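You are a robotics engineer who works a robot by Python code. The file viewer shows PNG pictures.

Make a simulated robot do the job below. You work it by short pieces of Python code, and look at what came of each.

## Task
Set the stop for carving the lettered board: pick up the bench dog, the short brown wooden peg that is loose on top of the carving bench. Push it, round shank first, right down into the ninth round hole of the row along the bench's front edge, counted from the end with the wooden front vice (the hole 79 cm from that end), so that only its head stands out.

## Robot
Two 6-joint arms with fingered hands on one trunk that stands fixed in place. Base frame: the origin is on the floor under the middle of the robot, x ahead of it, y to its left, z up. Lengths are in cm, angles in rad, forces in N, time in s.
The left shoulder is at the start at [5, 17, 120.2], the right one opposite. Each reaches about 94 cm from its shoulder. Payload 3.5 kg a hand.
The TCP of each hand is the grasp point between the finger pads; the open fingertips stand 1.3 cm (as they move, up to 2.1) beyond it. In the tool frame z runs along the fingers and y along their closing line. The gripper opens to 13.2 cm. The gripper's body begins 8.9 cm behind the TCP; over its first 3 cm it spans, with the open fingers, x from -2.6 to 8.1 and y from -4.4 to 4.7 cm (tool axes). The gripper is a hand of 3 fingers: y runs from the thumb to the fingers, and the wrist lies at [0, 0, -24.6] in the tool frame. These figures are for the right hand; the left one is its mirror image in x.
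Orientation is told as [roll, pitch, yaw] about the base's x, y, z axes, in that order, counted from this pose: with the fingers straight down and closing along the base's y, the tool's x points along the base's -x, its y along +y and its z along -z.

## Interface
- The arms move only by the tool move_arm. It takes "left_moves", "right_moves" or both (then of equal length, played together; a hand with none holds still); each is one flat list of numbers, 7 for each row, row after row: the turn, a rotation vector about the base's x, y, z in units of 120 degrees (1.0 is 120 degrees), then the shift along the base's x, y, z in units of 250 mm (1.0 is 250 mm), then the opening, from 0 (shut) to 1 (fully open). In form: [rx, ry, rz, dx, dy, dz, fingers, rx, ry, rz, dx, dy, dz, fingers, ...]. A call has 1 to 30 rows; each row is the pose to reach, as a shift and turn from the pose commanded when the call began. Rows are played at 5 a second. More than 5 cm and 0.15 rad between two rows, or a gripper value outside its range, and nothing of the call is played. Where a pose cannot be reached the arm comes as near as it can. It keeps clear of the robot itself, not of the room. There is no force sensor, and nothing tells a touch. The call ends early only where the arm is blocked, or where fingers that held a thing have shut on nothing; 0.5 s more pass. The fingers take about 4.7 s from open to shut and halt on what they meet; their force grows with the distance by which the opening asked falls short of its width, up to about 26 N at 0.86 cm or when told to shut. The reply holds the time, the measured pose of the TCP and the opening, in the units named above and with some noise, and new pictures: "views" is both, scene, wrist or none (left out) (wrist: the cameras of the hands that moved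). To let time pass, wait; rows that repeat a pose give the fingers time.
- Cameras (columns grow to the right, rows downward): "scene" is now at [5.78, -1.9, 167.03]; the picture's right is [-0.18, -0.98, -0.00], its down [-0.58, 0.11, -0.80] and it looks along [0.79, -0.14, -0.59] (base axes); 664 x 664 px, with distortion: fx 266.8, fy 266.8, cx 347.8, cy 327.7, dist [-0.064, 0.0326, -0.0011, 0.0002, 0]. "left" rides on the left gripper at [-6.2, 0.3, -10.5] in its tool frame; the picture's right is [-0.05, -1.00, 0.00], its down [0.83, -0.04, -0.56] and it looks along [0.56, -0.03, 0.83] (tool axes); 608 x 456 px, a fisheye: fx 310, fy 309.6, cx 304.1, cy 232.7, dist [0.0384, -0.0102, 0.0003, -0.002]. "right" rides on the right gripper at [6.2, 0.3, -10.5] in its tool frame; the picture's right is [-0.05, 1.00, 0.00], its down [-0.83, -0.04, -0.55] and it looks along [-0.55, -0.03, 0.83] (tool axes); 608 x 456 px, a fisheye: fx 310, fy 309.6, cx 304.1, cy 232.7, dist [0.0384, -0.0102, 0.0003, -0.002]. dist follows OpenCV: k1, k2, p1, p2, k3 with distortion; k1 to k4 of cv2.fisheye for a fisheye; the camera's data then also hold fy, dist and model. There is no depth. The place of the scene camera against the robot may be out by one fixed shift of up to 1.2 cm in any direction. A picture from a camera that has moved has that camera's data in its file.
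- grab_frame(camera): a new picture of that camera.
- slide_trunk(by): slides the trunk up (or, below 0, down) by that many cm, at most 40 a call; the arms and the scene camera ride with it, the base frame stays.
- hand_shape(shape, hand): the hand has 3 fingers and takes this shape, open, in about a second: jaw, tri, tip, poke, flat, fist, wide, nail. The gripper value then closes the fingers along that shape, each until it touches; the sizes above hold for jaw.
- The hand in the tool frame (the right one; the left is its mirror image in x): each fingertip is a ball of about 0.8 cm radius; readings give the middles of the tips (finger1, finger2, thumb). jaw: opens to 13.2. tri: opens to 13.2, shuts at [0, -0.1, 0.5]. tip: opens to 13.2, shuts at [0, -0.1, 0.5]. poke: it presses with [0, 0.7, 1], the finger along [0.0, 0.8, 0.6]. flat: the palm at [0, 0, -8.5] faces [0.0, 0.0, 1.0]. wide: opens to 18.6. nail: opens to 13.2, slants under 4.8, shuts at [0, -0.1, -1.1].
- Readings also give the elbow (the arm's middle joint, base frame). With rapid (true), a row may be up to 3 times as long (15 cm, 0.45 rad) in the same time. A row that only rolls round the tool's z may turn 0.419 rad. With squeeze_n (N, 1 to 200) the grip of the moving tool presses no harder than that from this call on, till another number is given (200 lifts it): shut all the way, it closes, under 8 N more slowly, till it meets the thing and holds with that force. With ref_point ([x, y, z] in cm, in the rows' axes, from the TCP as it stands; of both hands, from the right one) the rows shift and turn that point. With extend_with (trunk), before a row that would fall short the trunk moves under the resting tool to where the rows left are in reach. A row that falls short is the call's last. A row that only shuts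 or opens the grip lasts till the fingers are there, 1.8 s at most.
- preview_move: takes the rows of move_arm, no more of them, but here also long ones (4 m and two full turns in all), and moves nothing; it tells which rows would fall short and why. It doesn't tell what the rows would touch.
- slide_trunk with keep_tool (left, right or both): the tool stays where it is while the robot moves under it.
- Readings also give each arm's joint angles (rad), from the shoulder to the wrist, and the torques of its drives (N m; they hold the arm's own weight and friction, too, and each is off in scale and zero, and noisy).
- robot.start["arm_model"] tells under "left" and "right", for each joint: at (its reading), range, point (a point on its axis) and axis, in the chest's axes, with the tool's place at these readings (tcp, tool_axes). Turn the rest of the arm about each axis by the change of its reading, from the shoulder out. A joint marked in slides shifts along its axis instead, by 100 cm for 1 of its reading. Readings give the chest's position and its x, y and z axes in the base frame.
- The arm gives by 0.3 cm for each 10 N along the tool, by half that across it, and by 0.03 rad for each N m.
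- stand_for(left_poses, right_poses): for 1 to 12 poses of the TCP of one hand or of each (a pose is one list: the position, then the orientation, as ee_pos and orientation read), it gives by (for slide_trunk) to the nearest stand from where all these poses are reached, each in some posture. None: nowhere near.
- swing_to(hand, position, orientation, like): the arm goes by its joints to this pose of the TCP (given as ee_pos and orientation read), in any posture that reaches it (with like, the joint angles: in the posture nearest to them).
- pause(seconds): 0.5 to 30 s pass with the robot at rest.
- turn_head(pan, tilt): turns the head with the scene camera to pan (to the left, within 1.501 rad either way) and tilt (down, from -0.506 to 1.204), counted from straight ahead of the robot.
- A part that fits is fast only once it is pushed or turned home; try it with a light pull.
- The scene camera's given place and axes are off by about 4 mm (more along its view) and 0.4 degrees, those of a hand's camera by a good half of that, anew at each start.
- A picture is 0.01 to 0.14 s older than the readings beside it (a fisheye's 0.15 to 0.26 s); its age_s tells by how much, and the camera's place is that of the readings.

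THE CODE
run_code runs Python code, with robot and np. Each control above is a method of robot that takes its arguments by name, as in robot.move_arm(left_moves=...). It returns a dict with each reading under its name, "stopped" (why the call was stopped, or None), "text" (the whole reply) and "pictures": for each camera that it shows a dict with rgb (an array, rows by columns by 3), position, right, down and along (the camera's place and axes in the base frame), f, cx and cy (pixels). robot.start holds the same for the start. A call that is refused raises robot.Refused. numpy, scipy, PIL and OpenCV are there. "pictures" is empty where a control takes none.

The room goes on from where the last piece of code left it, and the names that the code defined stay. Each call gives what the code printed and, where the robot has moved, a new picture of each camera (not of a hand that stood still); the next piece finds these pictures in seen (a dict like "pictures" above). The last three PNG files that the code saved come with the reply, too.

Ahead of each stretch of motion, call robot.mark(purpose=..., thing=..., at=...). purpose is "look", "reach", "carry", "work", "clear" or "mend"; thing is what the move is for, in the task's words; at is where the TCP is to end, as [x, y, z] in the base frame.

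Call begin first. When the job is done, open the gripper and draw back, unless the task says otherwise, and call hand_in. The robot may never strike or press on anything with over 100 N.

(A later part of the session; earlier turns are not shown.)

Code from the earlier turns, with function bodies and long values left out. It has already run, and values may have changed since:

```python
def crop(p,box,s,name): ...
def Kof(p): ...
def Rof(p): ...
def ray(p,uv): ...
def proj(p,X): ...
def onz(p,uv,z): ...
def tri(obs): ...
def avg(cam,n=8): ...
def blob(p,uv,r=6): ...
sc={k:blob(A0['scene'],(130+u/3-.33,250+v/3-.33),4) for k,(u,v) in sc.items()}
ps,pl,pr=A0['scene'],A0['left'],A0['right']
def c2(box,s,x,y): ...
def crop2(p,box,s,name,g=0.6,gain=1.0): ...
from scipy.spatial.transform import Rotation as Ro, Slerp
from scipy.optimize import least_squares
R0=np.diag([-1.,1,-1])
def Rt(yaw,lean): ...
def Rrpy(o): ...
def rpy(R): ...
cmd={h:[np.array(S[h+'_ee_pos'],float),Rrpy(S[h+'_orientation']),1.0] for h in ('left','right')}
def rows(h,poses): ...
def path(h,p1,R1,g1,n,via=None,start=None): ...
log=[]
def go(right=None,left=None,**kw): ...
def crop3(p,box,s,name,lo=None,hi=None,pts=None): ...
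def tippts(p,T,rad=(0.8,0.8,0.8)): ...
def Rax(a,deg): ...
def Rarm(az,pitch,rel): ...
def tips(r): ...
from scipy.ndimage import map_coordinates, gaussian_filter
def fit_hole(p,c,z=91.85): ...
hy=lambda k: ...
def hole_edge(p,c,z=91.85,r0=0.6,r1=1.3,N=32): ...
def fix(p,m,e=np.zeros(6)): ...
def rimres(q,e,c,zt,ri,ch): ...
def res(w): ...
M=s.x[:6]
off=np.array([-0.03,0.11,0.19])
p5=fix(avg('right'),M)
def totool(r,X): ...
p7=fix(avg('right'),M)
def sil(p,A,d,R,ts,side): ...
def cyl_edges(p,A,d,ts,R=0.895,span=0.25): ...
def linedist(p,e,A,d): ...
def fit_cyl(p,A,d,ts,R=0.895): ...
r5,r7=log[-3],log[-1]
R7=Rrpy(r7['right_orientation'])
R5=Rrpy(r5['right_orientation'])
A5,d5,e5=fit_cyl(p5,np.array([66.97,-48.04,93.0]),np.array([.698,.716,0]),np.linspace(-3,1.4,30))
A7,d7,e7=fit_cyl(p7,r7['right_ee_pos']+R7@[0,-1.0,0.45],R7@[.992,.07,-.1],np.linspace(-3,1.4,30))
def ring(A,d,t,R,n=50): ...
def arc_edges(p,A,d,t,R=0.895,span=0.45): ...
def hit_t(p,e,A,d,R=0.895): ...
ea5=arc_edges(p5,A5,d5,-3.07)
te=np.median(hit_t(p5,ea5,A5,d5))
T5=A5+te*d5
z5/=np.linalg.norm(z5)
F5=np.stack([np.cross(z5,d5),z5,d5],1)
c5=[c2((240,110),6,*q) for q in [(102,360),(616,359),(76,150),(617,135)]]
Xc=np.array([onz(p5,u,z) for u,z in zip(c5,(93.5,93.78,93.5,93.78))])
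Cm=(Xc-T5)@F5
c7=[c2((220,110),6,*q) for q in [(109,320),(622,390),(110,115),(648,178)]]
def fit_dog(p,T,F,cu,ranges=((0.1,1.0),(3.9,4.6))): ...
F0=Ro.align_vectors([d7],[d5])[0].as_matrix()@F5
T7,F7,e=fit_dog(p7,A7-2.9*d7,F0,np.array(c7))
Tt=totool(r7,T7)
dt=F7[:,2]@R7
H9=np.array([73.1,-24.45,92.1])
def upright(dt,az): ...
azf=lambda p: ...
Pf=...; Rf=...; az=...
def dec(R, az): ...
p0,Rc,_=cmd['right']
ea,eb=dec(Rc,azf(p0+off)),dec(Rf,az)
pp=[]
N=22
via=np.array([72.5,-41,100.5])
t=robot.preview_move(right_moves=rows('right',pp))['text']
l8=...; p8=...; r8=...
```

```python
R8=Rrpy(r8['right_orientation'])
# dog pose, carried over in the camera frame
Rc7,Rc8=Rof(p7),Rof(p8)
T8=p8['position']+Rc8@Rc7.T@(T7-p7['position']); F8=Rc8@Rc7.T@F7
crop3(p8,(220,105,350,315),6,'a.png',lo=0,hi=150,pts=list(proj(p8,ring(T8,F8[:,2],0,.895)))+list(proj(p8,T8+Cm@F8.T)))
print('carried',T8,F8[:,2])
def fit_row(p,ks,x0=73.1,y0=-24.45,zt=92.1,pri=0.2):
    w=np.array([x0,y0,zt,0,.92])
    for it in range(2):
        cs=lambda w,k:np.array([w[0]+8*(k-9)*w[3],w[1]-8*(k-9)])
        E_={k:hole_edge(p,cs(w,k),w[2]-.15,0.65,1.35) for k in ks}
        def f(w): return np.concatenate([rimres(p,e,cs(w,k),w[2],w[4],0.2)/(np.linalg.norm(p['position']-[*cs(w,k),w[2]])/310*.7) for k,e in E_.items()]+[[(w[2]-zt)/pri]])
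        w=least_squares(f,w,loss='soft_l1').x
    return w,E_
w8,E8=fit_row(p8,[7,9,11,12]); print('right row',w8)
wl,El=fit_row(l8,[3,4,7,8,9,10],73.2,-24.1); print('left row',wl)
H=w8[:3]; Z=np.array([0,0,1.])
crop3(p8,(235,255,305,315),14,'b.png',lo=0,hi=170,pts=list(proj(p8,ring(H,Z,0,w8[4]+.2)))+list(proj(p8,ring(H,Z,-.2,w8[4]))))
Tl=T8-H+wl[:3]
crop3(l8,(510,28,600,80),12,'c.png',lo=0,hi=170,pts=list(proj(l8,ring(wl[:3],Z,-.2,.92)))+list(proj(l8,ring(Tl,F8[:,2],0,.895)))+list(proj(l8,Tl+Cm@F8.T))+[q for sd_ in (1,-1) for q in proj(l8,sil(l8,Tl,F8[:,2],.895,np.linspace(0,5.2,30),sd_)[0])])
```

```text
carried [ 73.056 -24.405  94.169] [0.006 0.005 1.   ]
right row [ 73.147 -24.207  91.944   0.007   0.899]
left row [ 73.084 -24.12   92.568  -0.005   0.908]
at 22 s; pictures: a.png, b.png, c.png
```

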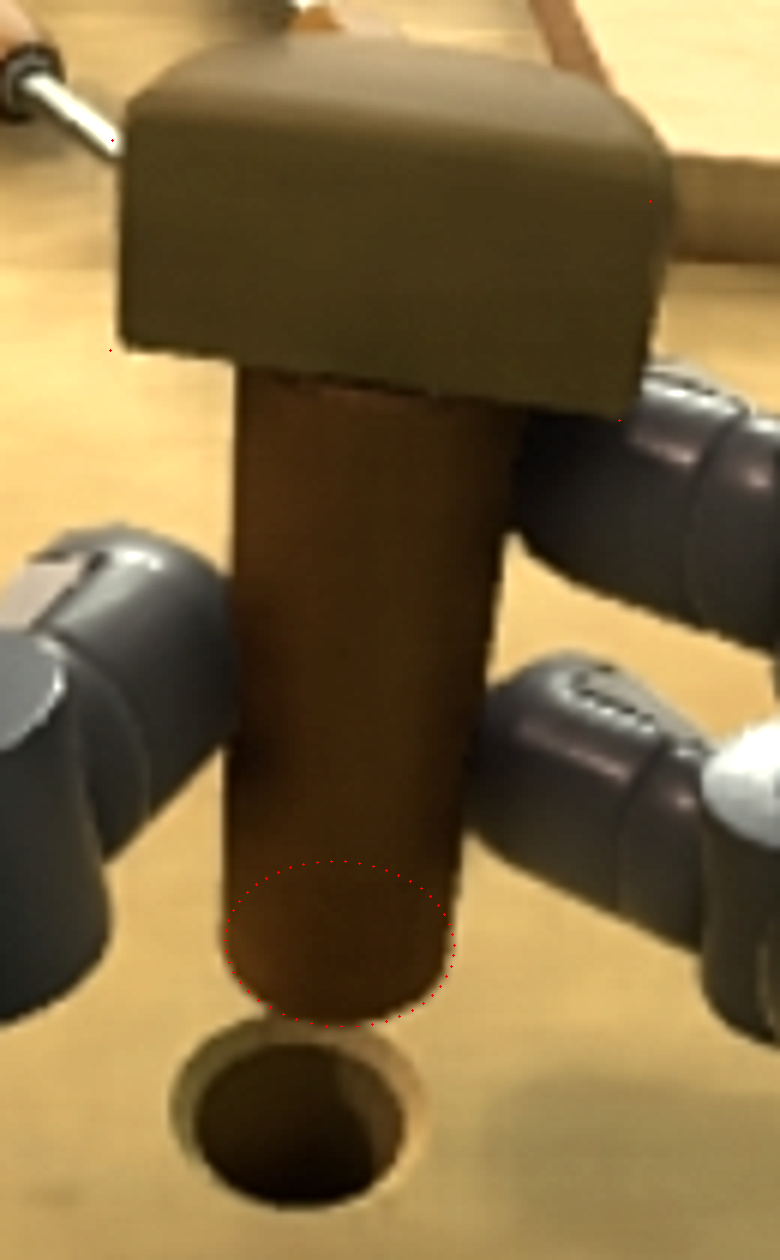

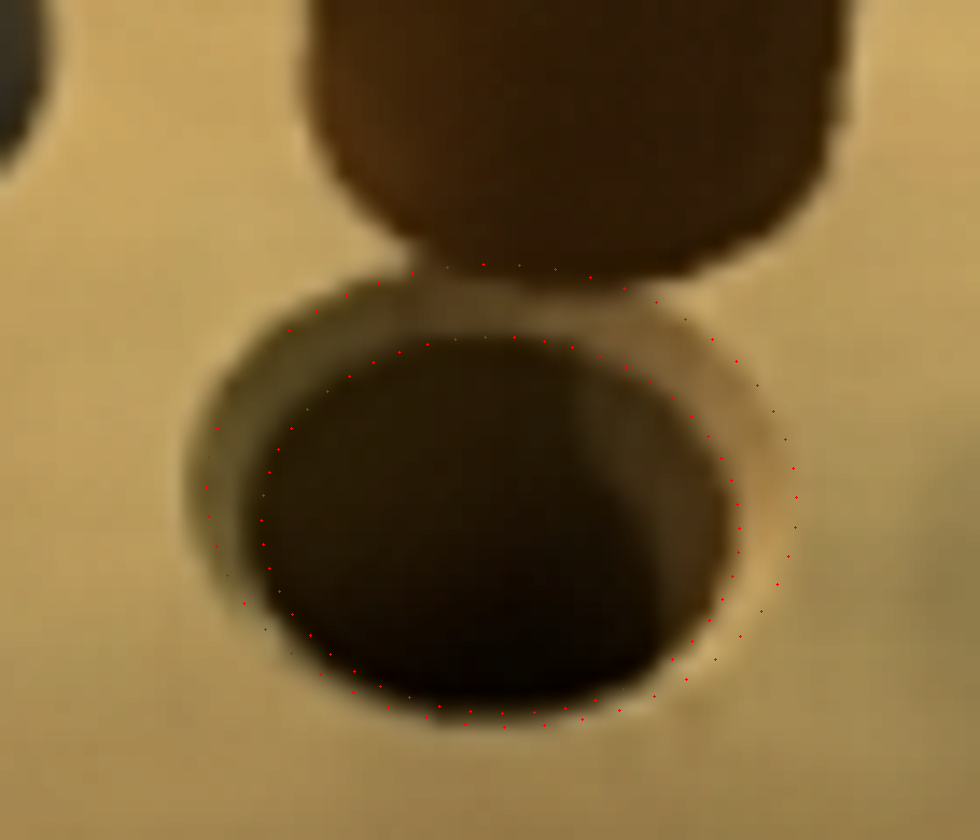

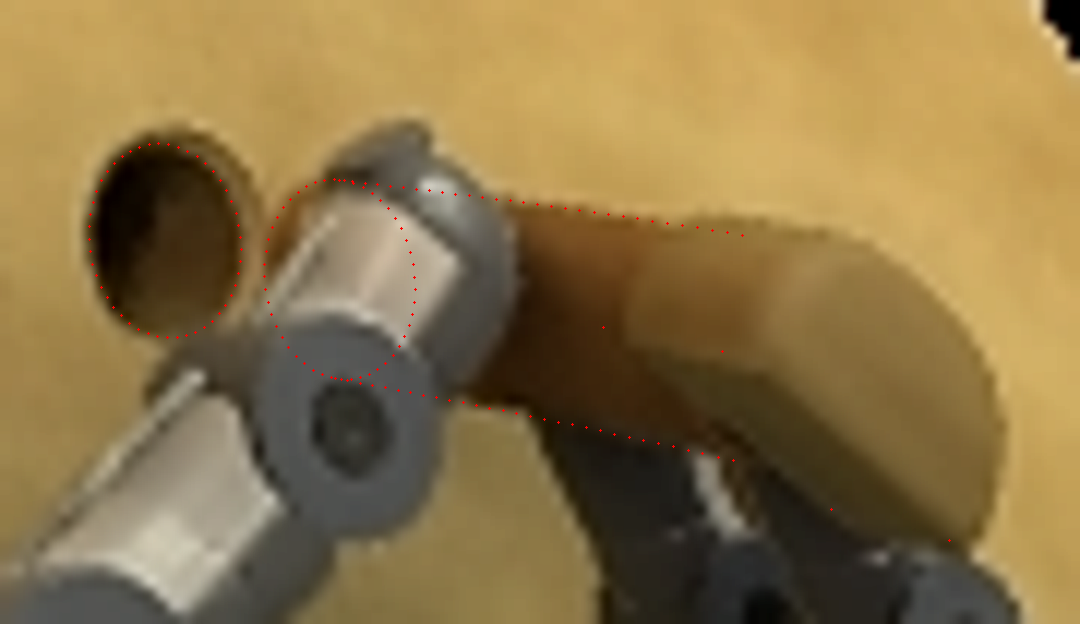

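```python
c8=[c2((220,105),6,*q) for q in [(118,347),(636,420),(123,140),(664,205)]]
RG=((0.1,1.1),(2.7,3.4),(3.9,4.5))
T8,F8,e=fit_dog(p8,T8,F8,np.array(c8),RG); print('dog',T8,F8[:,2])
def fit_one(p,c,zt):
    c=np.array(c[:2])
    for it in range(2):
        e=hole_edge(p,c,zt-.15,0.65,1.35); w=least_squares(lambda w:rimres(p,e,w[:2],zt,w[2],.2),[*c,.92],loss='cauchy',f_scale=.02).x; c=w[:2]
    return w
w=fit_one(p8,H,H[2]); print('hole',w); H=np.array([w[0],w[1],H[2]])
def relmove(T,d,Tgt,n,g=0.0,rot=True):
    # shift and turn the commanded pose so that the dog's end T goes to Tgt with its axis plumb
    p0,Rc,_=cmd['right']; dR=Ro.align_vectors([Z],[d])[0].as_matrix() if rot else np.eye(3)
    pm=np.array(log[-1]['right_ee_pos']); pn=Tgt+dR@(pm-T)
    return path('right',p0+(pn-pm),dR@Rc,g,n)
pp=relmove(T8,F8[:,2],H+[0,0,0.55],5); print(pp[-1][0]-cmd['right'][0])
robot.mark(purpose='carry',thing='bench dog',at=[float(x) for x in pp[-1][0]+off])
r=go(pp); r9=r
p9=fix(avg('right'),M); l9=avg('left')
def carry(pa,pb,T,F): Rr=Rof(pb)@Rof(pa).T; return pb['position']+Rr@(T-pa['position']),Rr@F
T9,F9=carry(p8,p9,T8,F8); print('dog',T9,F9[:,2])
crop3(p9,(220,105,350,315),5,'a.png',lo=0,hi=150,pts=list(proj(p9,ring(T9,F9[:,2],0,.895)))+list(proj(p9,T9+Cm@F9.T)))
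crop3(p9,(240,235,310,295),14,'b.png',lo=0,hi=150,pts=list(proj(p9,ring(H,Z,0,1.13)))+list(proj(p9,ring(H,Z,-.2,.93))))
crop3(l9,(510,28,600,80),12,'c.png',lo=0,hi=170)
```

```text
sd [0.028 0.006 0.028 0.002 0.008 0.014] res [ 0.405  1.038 -5.438 -0.523  0.626 -0.476 -1.363 -0.853]
dog [ 73.041 -24.37   94.147] [ 0.017 -0.009  1.   ]
hole [ 73.149 -24.165   0.904]
[ 0.05   0.237 -1.652]
None
time_s: 23.4
left_ee_pos: [62.6, -0.76, 113.4]
left_orientation: [0.002, 0.002, -0.001]
left_width: 13.18
left_shape: jaw
left_fingertips: [[-1.18, 7.37, 0.51], [1.26, 7.4, 0.42], [0.02, -7.49, 0.36]]
left_joint angles: [-0.3, 1.861, 0.0, 0.208, 0.0, -1.861, 1.869]
left_joint torques: [1.19, 12.66, 0.16, 6.83, -0.02, -0.36, -0.13]
left_elbow: [53.51, 2.22, 135.51]
right_ee_pos: [72.52, -25.16, 95.8]
right_orientation: [0.986, 1.379, -2.275]
right_width: 1.45
right_shape: jaw
right_fingertips: [[1.19, 0.69, 0.54], [-1.14, 0.31, 0.57], [0.0, -2.68, 0.36]]
right_joint angles: [0.119, 1.107, 0.0, 0.066, 0.019, 0.36, 1.393]
right_joint torques: [-0.16, 10.89, 1.03, -11.53, -0.02, 0.8, 0.0]
right_elbow: [39.2, -21.03, 103.16]
right joints allow a turn about the tool's z of: [1.571, -4.363]
trunk travel left (down, up): [-68.7, 2.3]
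chest position: [0.1, -0.06, 120.18]
chest axes: [[1.0, 0.0, -0.001], [0.0, 1.0, 0.0003], [0.001, -0.0003, 1.0]]
head pan, tilt: [-0.182, 0.635]
dog [ 73.119 -24.126  92.496] [-0.004 -0.008  1.   ]
at 23 s; pictures: scene, right, a.png, b.png, c.png
```

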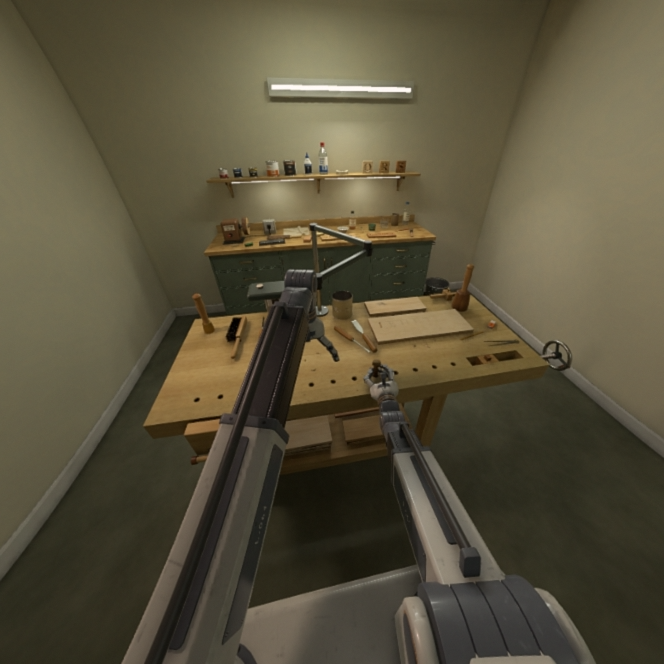

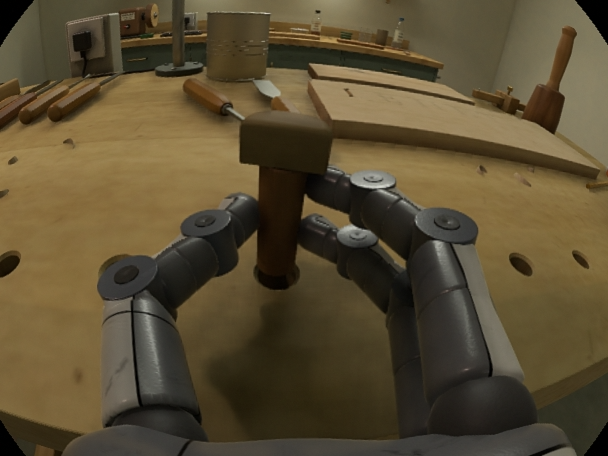

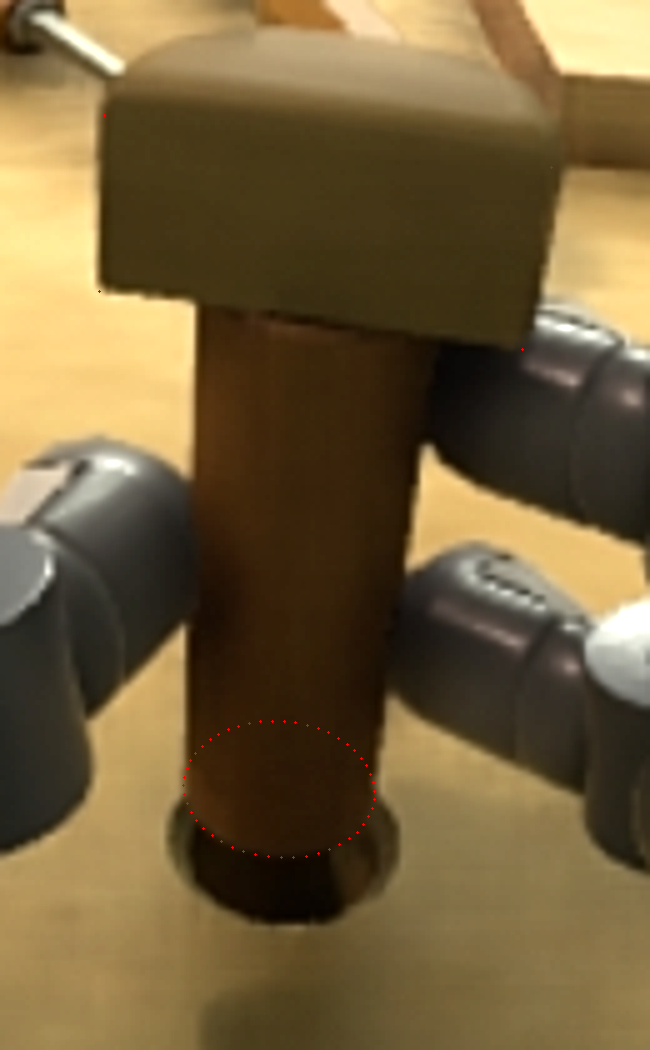

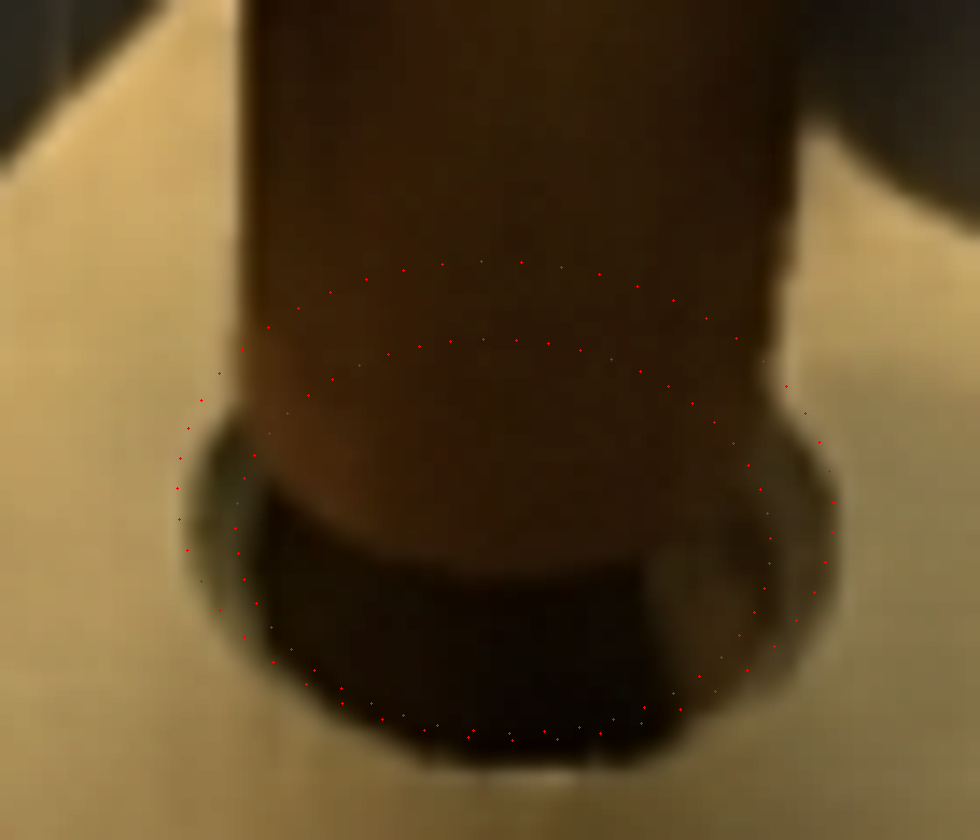

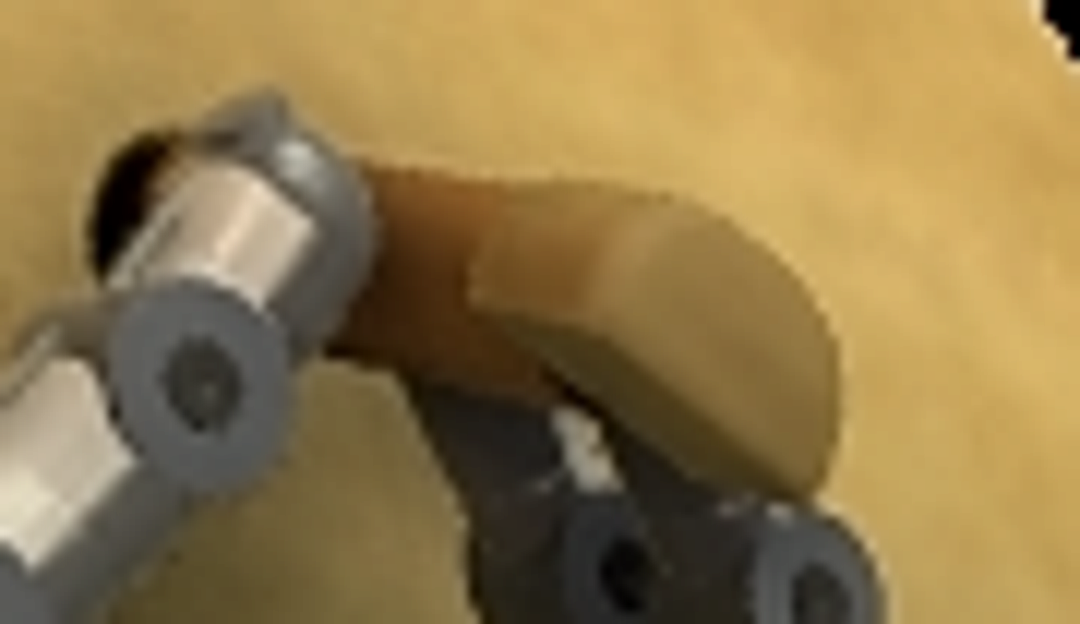

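```python
Hs={k:fit_one(p8,(73.15+.007*8*(k-9),-24.2-8*(k-9)),H[2]) for k in (11,12)}
Hs9={k:fit_one(p9,Hs[k],H[2]) for k in (11,12)}; print(Hs,Hs9)
rim=[c2((240,235),14,*q) for q in [(210,440),(186,520),(215,615),(340,720),(520,768),(650,758),(790,680),(838,550),(810,440)]]
for z in (H[2],H[2]-.1):
    X=onz(p9,rim,z)[:,:2]; print(z,least_squares(lambda w:np.linalg.norm(X-w[:2],axis=1)-w[2],[73,-24,1.1]).x)
wl9=fit_one(l8,wl,wl[2]); Hl=np.array([*wl9[:2],wl[2]]); print(wl9)
for l,T,F in ((l8,T8,F8),(l9,T9,F9)):
    Tl=T-H+Hl; e=cyl_edges(l,Tl,F[:,2],np.linspace(2.3,3.6,8),span=.3)
    X=np.array([l['position']+d*((Tl[1]-l['position'][1])/d[1]) for d in ray(l,e)])
    print('far edge',(linedist(l,e,Tl,F[:,2]))[X[:,0]>Tl[0]])
    e=cyl_edges(l,Tl,F[:,2],np.linspace(1.35,1.9,5),span=.3)
    X=np.array([l['position']+d*((Tl[1]-l['position'][1])/d[1]) for d in ray(l,e)])
    print('near edge',(linedist(l,e,Tl,F[:,2]))[X[:,0]<Tl[0]])
```

```text
{11: array([ 73.241, -40.197,   0.899]), 12: array([ 73.298, -48.255,   0.902])} {11: array([ 73.023, -40.029,   0.875]), 12: array([ 73.201, -48.106,   1.035])}
91.94371499544461 [ 73.004 -24.197   1.115]
91.84371499544461 [ 73.096 -24.206   1.125]
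[ 73.064 -24.137   0.923]
far edge [0.967 0.907 0.919 0.943 0.943 0.955 0.895 0.907]
near edge [0.943 0.943 0.883 0.847 0.883]
far edge [1.015 0.979 0.991 1.003 1.015 1.027 0.979 0.967]
near edge [0.967 0.871 0.823 0.799 0.799]
at 23 s; pictures: none, as the robot has not moved
```

```python
p0,Rc,_=cmd['right']; c_=np.array([-0.07,-0.07,0])
pp=[(p0+c_+[0,0,-z],Rc,0.0) for z in (0.1,0.3,0.5,0.7,0.9,1.15,1.4,1.6,1.75)]
robot.mark(purpose='work',thing='bench dog',at=[float(x) for x in pp[-1][0]+off])
r=go(pp); r10=r
p10=fix(avg('right'),M); l10=avg('left')
T10,F10=carry(p9,p10,T9,F9); print('dog',T10,F10[:,2])
crop3(p10,(200,95,400,295),5,'a.png',lo=0,hi=150,pts=list(proj(p10,T10+Cm@F10.T))+list(proj(p10,ring(H,Z,0,1.13))))
crop3(l10,(500,20,600,100),10,'c.png',lo=0,hi=170)
```

```text
None
time_s: 25.7
left_ee_pos: [62.56, -0.75, 113.43]
left_orientation: [0.002, 0.002, -0.001]
left_width: 13.18
left_shape: jaw
left_fingertips: [[-1.18, 7.37, 0.51], [1.26, 7.4, 0.42], [0.02, -7.49, 0.36]]
left_joint angles: [-0.3, 1.861, 0.0, 0.208, 0.0, -1.861, 1.869]
left_joint torques: [1.37, 12.99, -0.08, 6.5, -0.08, -0.3, -0.08]
left_elbow: [53.51, 2.22, 135.51]
right_ee_pos: [72.39, -25.48, 94.14]
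right_orientation: [0.986, 1.378, -2.274]
right_width: 1.27
right_shape: jaw
right_fingertips: [[1.2, 0.45, 0.37], [-1.17, -0.03, 0.4], [-0.02, -2.1, 0.12]]
right_joint angles: [0.122, 1.075, 0.0, 0.072, 0.009, 0.391, 1.403]
right_joint torques: [-0.58, 9.82, 1.06, -9.05, -0.09, 0.38, 0.03]
right_elbow: [39.34, -21.3, 101.44]
right joints allow a turn about the tool's z of: [1.571, -4.363]
trunk travel left (down, up): [-68.7, 2.3]
chest position: [0.05, -0.05, 120.18]
chest axes: [[1.0, -0.0001, -0.0006], [0.0001, 1.0, 0.0002], [0.0006, -0.0002, 1.0]]
head pan, tilt: [-0.182, 0.635]
dog [ 72.966 -24.43   90.792] [-0.003 -0.008  1.   ]
at 26 s; pictures: scene, right, a.png, c.png
```

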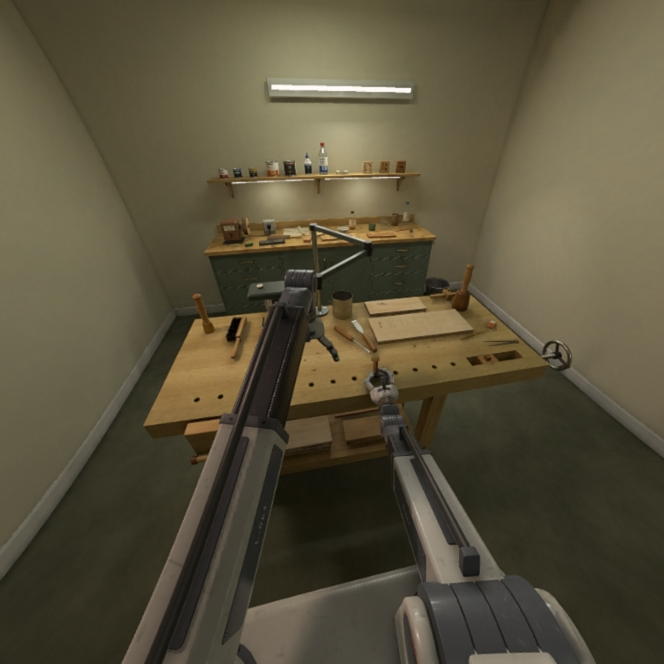

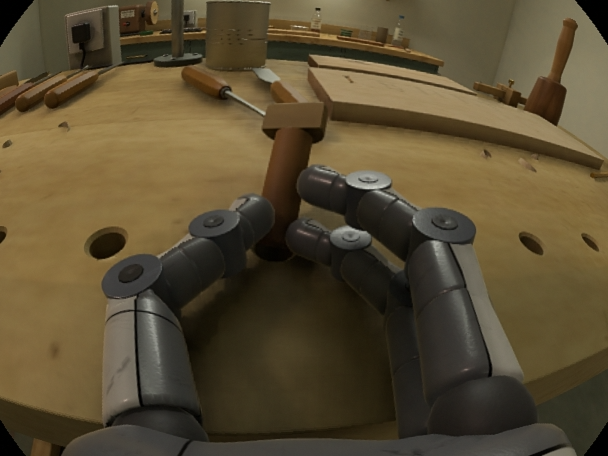

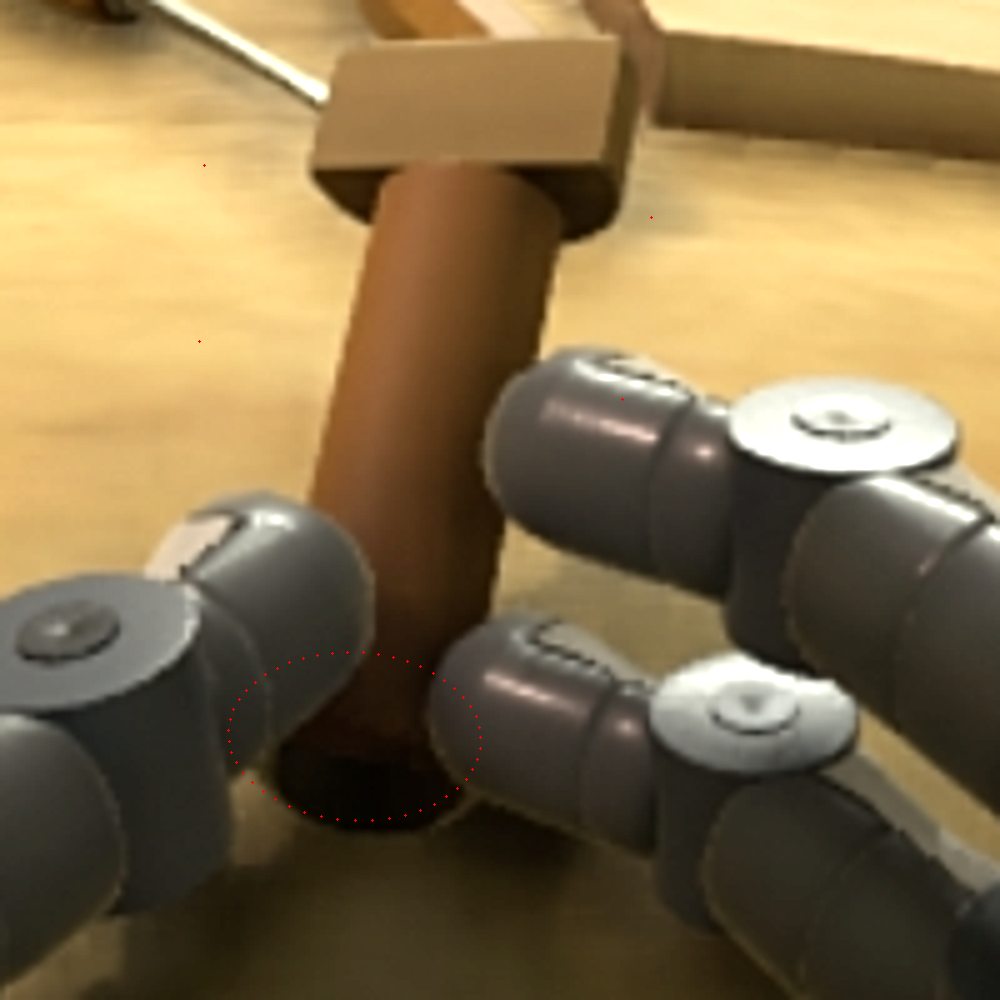

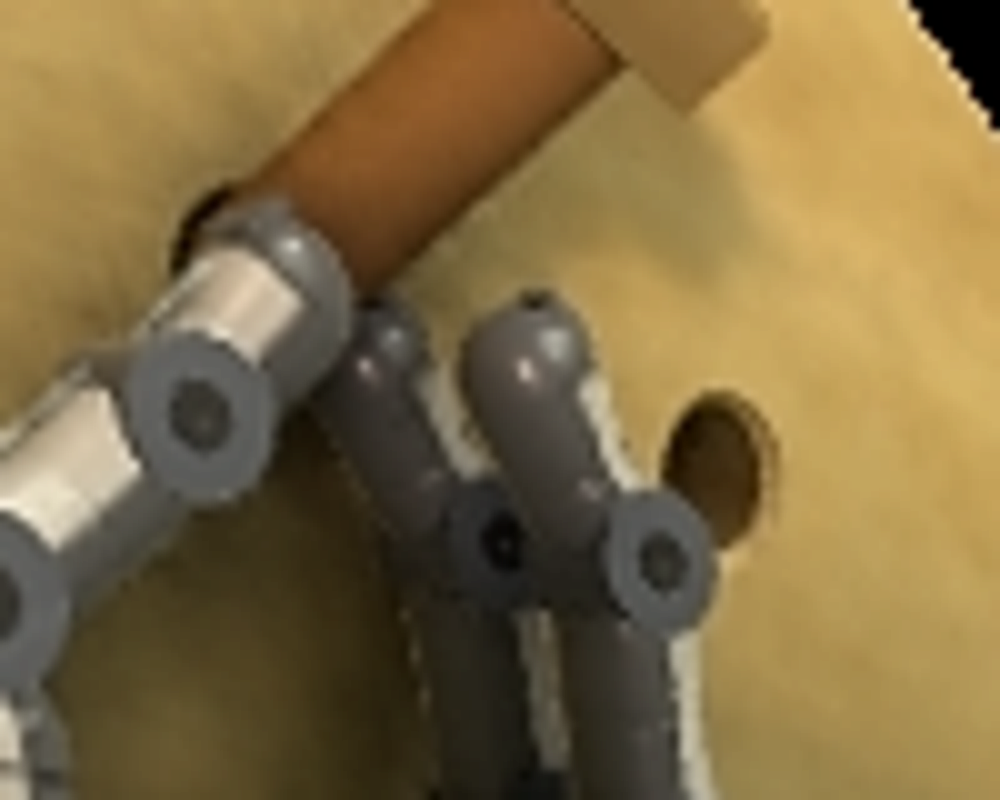

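```python
p11=fix(avg('right'),M); l11=avg('left'); s11=avg('scene')
print(np.abs(p11['rgb'].astype(float)-p10['rgb']).mean())
crop3(p11,(200,75,400,295),5,'a.png',lo=0,hi=130)
crop3(l11,(490,0,608,100),10,'b.png',lo=0,hi=170)
crop2(s11,(345,335,415,405),12,'c.png',0.7,1.3)
print(robot.preview_move(right_moves=[0,0,0,0,0,0,0.0])['text']); print(tips(r10))
```

```text
1.3273964104339797
every row is in reach
right fingertips at the last pose, as now bent (base frame): [[72.9, -25.5, 95.2], [72.6, -25.5, 92.8], [72.8, -23.2, 93.7]]
[[ 72.855 -25.793  95.351]
 [ 72.643 -25.672  92.945]
 [ 72.733 -23.437  93.772]]
at 26 s; pictures: scene, a.png, b.png, c.png
```

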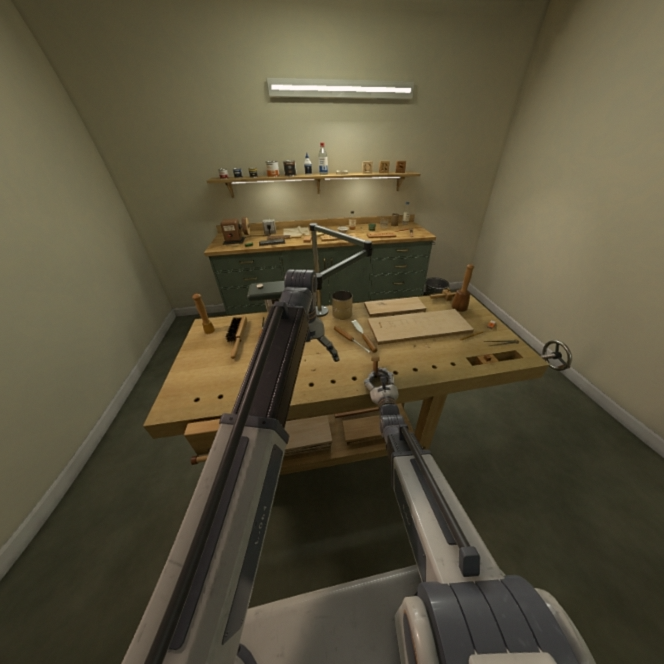

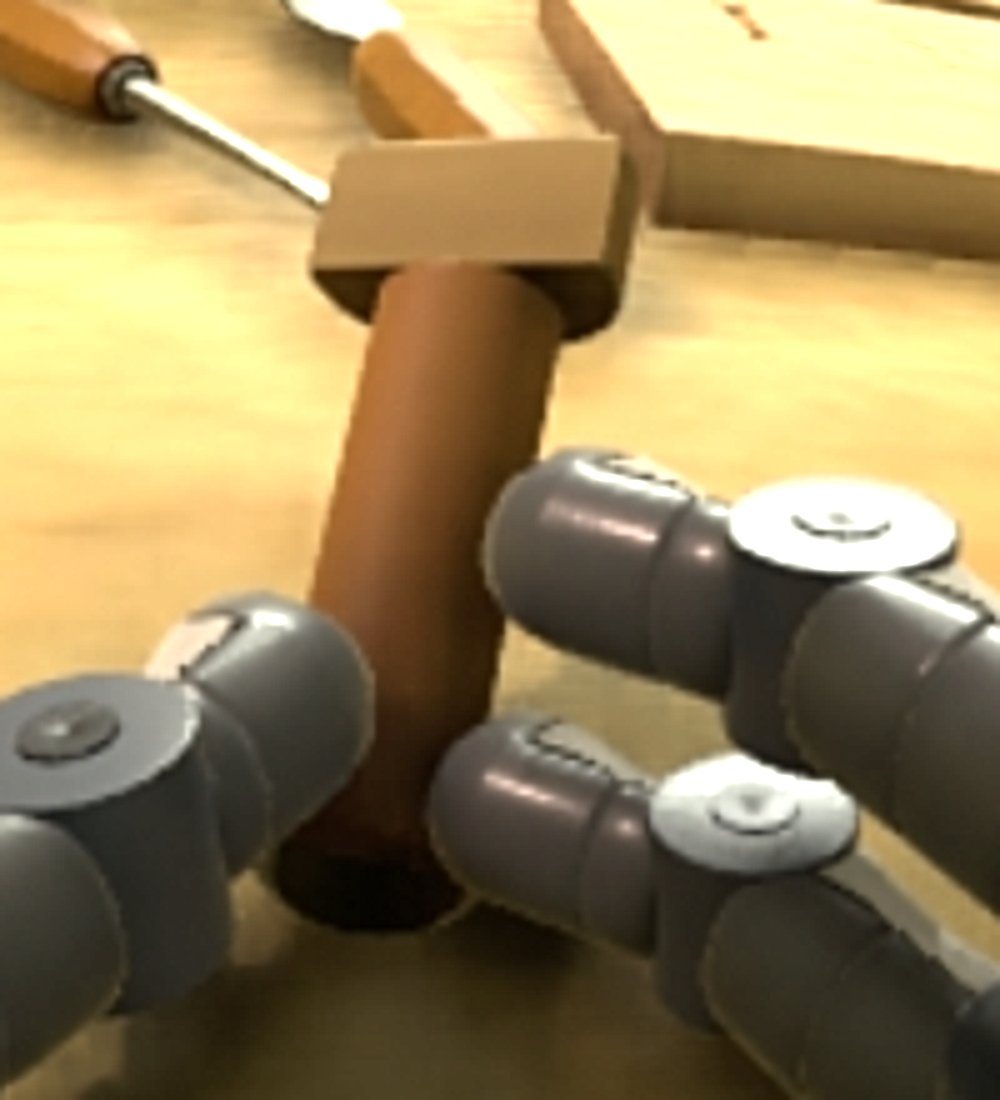

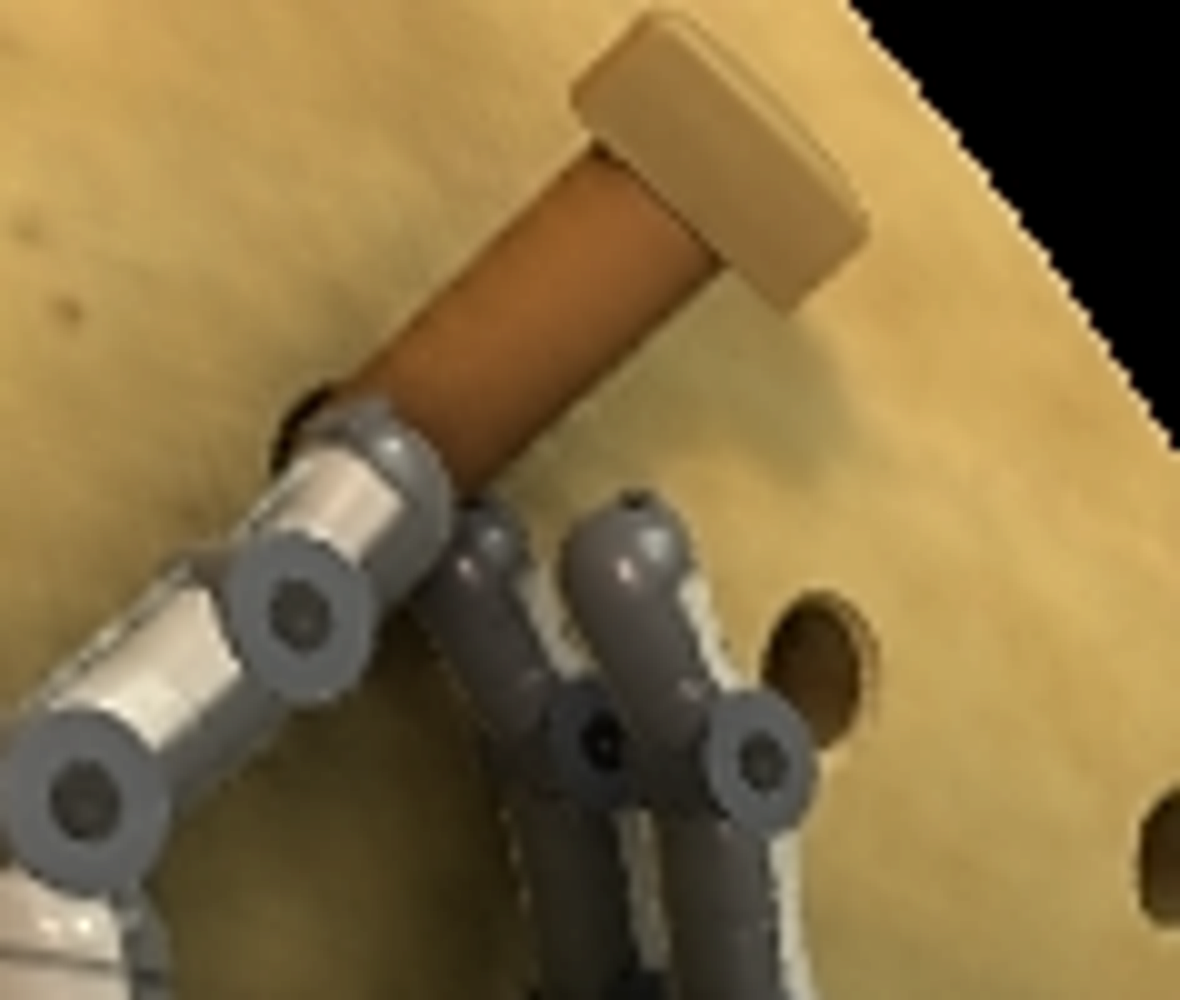

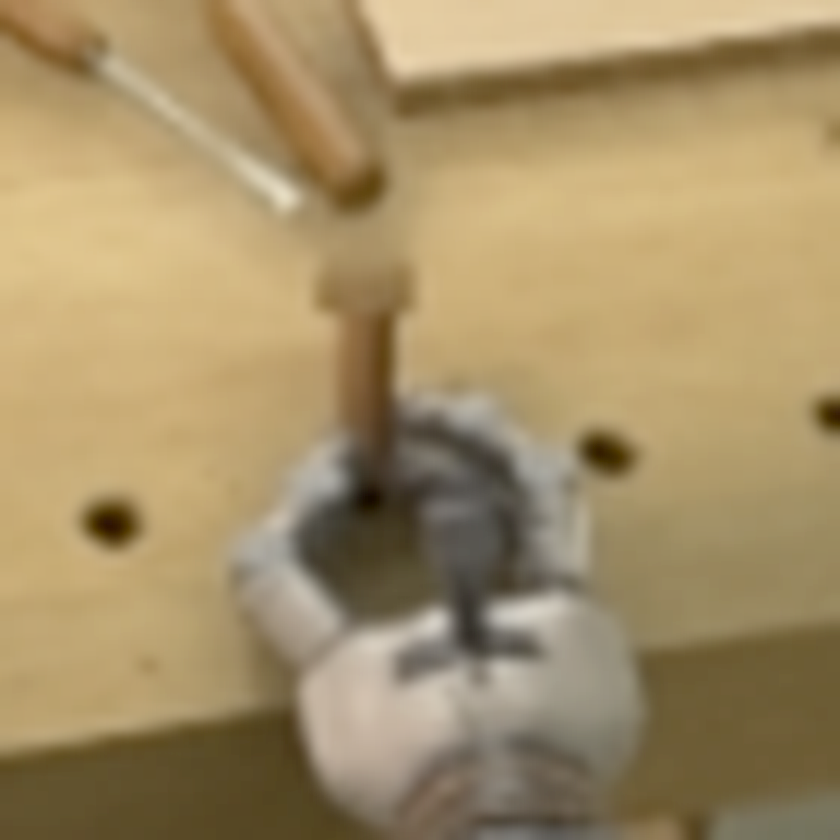

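```python
# left camera shifted into the right camera's frame by hole 9
H=np.array([73.08,-24.22,91.92])
def lfix(l): q=dict(l); q['position']=l['position']+(H-Hl); return q
L11=lfix(l11)
cr=np.array([c2((200,75),5,*q) for q in [(308,270),(603,262),(340,160),(617,148)]])
cl=np.array([c2((490,0),10,*q) for q in [(570,100),(785,315),(645,18),(865,238)]])
for u,v in zip(cr,cl): print(tri([(p11,u),(L11,v)]))
er=np.array([c2((200,75),5,*q) for q in [(368,330),(338,470),(310,595),(561,340),(541,450),(505,630),(492,710)]])
el=np.array([c2((490,0),10,*q) for q in [(580,155),(470,262),(352,380),(715,272),(600,378),(480,485)]])
def mk(w): return w[:3],Ro.from_rotvec(w[3:]).as_matrix()@F9
def f(w):
    T,F=mk(w)
    return np.r_[(proj(p11,T+Cm@F.T)-cr).ravel(),(proj(L11,T+Cm@F.T)-cl).ravel(),(linedist(p11,er,T,F[:,2])-.895)/.03,(linedist(L11,el,T,F[:,2])-.895)/.06]
s=least_squares(f,[73.5,-24.3,92.5,0,.8,0]); T11,F11=mk(s.x); print(T11,F11,np.degrees(np.arccos(F11[2,2])),s.fun)
print('tips in dog frame',(tips(r10)-T11)@F11)
def dogpts(p,T,F): return list(proj(p,ring(T,F[:,2],0,.895)))+list(proj(p,T+Cm@F.T))+[q for sd_ in (1,-1) for q in proj(p,sil(p,T,F[:,2],.895,np.linspace(0,5.2,30),sd_)[0])]
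crop3(p11,(200,75,400,295),5,'a.png',lo=0,hi=90,pts=dogpts(p11,T11,F11))
crop3(s11,(345,335,415,405),12,'c.png',lo=0,hi=200,pts=dogpts(s11,T11+onz(ps,sc[9],92)-H,F11))
```

```text
(array([ 77.378, -23.625,  95.553]), [array([ 0.3, -0.2]), array([-0.2, -0. ])])
(array([ 76.01 , -26.275,  96.329]), [array([ 0.6, -0.5]), array([-0.3, -0.1])])
(array([ 78.378, -23.872,  96.372]), [array([-0.3,  0.3]), array([0.2, 0. ])])
(array([ 77.012, -26.474,  97.149]), [array([ 1. , -0.8]), array([-0.6, -0.1])])
[ 73.016 -24.252  92.133] [[ 0.372 -0.543  0.752]
 [ 0.911  0.368 -0.186]
 [-0.176  0.755  0.632]] 50.80117609201612 [ 0.277 -0.041 -0.645  0.453  0.035 -0.056  0.56  -1.092 -0.107  0.679 -1.019 -0.269  0.514  0.859 -0.619 -0.544  1.13   0.288  0.259  0.472  0.687 -0.047
  0.486 -0.453 -0.051 -0.064  0.223 -0.051 -0.724]
tips in dog frame [[-2.03   1.949  2.199]
 [-1.576  0.293  0.496]
 [ 0.348  1.69   0.672]]
at 26 s; pictures: a.png, c.png
```

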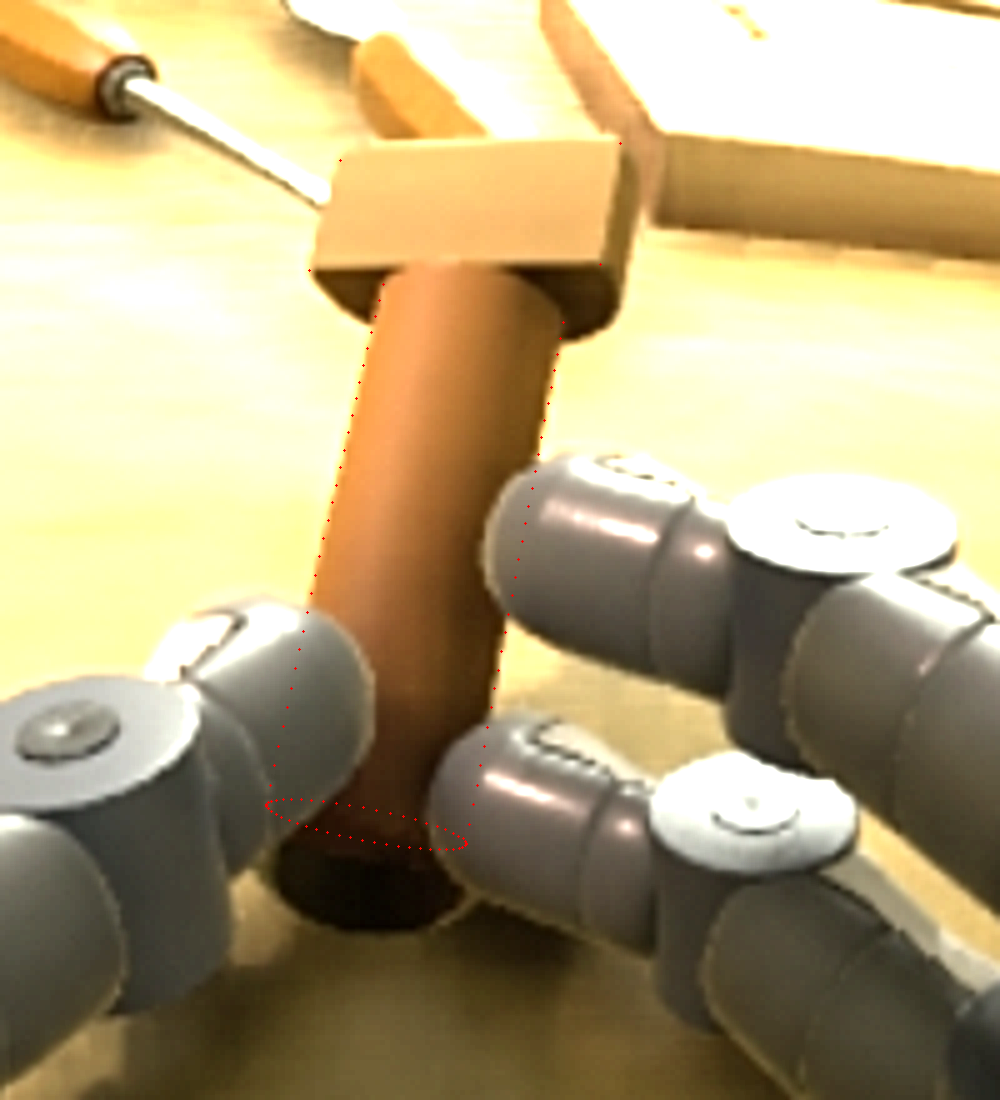

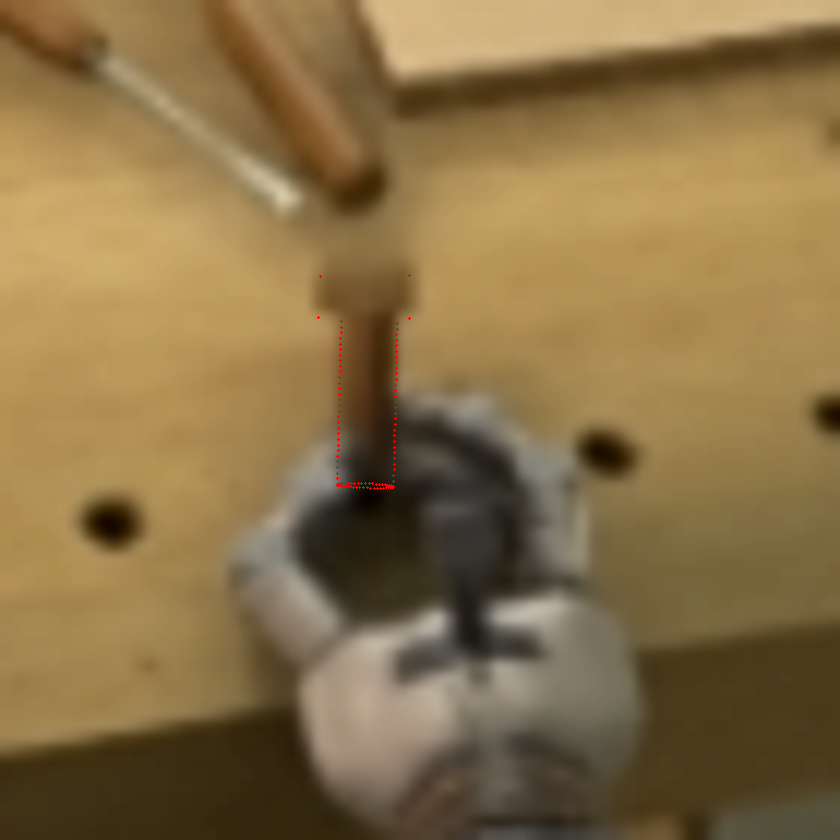

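```python
p0,Rc,_=cmd['right']
robot.mark(purpose='mend',thing='bench dog',at=[float(x) for x in p0+off+[0,0,1.2]])
r=go([(p0+[0,0,z],Rc,g) for z,g in ((0.1,0.14),(0.25,0.18),(0.45,0.22),(0.7,0.26),(0.95,0.30),(1.1,0.34),(1.2,0.38))]); r12=r
p12=fix(avg('right'),M); l12=avg('left')
crop3(p12,(180,105,420,305),5,'a.png',lo=0,hi=170)
crop3(l12,(480,0,608,100),9,'b.png',lo=0,hi=190)
```

```text
None
time_s: 27.6
left_ee_pos: [62.6, -0.76, 113.41]
left_orientation: [0.002, 0.002, -0.001]
left_width: 13.18
left_shape: jaw
left_fingertips: [[-1.18, 7.37, 0.51], [1.26, 7.4, 0.42], [0.02, -7.49, 0.36]]
left_joint angles: [-0.3, 1.861, 0.0, 0.208, 0.0, -1.861, 1.869]
left_joint torques: [1.76, 12.93, 0.03, 6.62, -0.06, -0.3, -0.06]
left_elbow: [53.51, 2.22, 135.51]
right_ee_pos: [72.54, -25.27, 95.25]
right_orientation: [0.982, 1.379, -2.276]
right_width: 4.85
right_shape: jaw
right_fingertips: [[1.16, 3.31, 0.56], [-1.21, 3.3, 0.5], [-0.04, -3.24, 0.35]]
right_joint angles: [0.12, 1.098, 0.0, 0.066, 0.014, 0.367, 1.396]
right_joint torques: [-0.43, 10.21, 0.89, -11.21, 0.02, 0.94, -0.03]
right_elbow: [39.43, -20.78, 102.55]
right joints allow a turn about the tool's z of: [1.571, -4.363]
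trunk travel left (down, up): [-68.7, 2.3]
chest position: [0.1, -0.06, 120.18]
chest axes: [[1.0, 0.0, -0.001], [0.0, 1.0, 0.0003], [0.001, -0.0003, 1.0]]
head pan, tilt: [-0.182, 0.635]
at 28 s; pictures: scene, right, a.png, b.png
```

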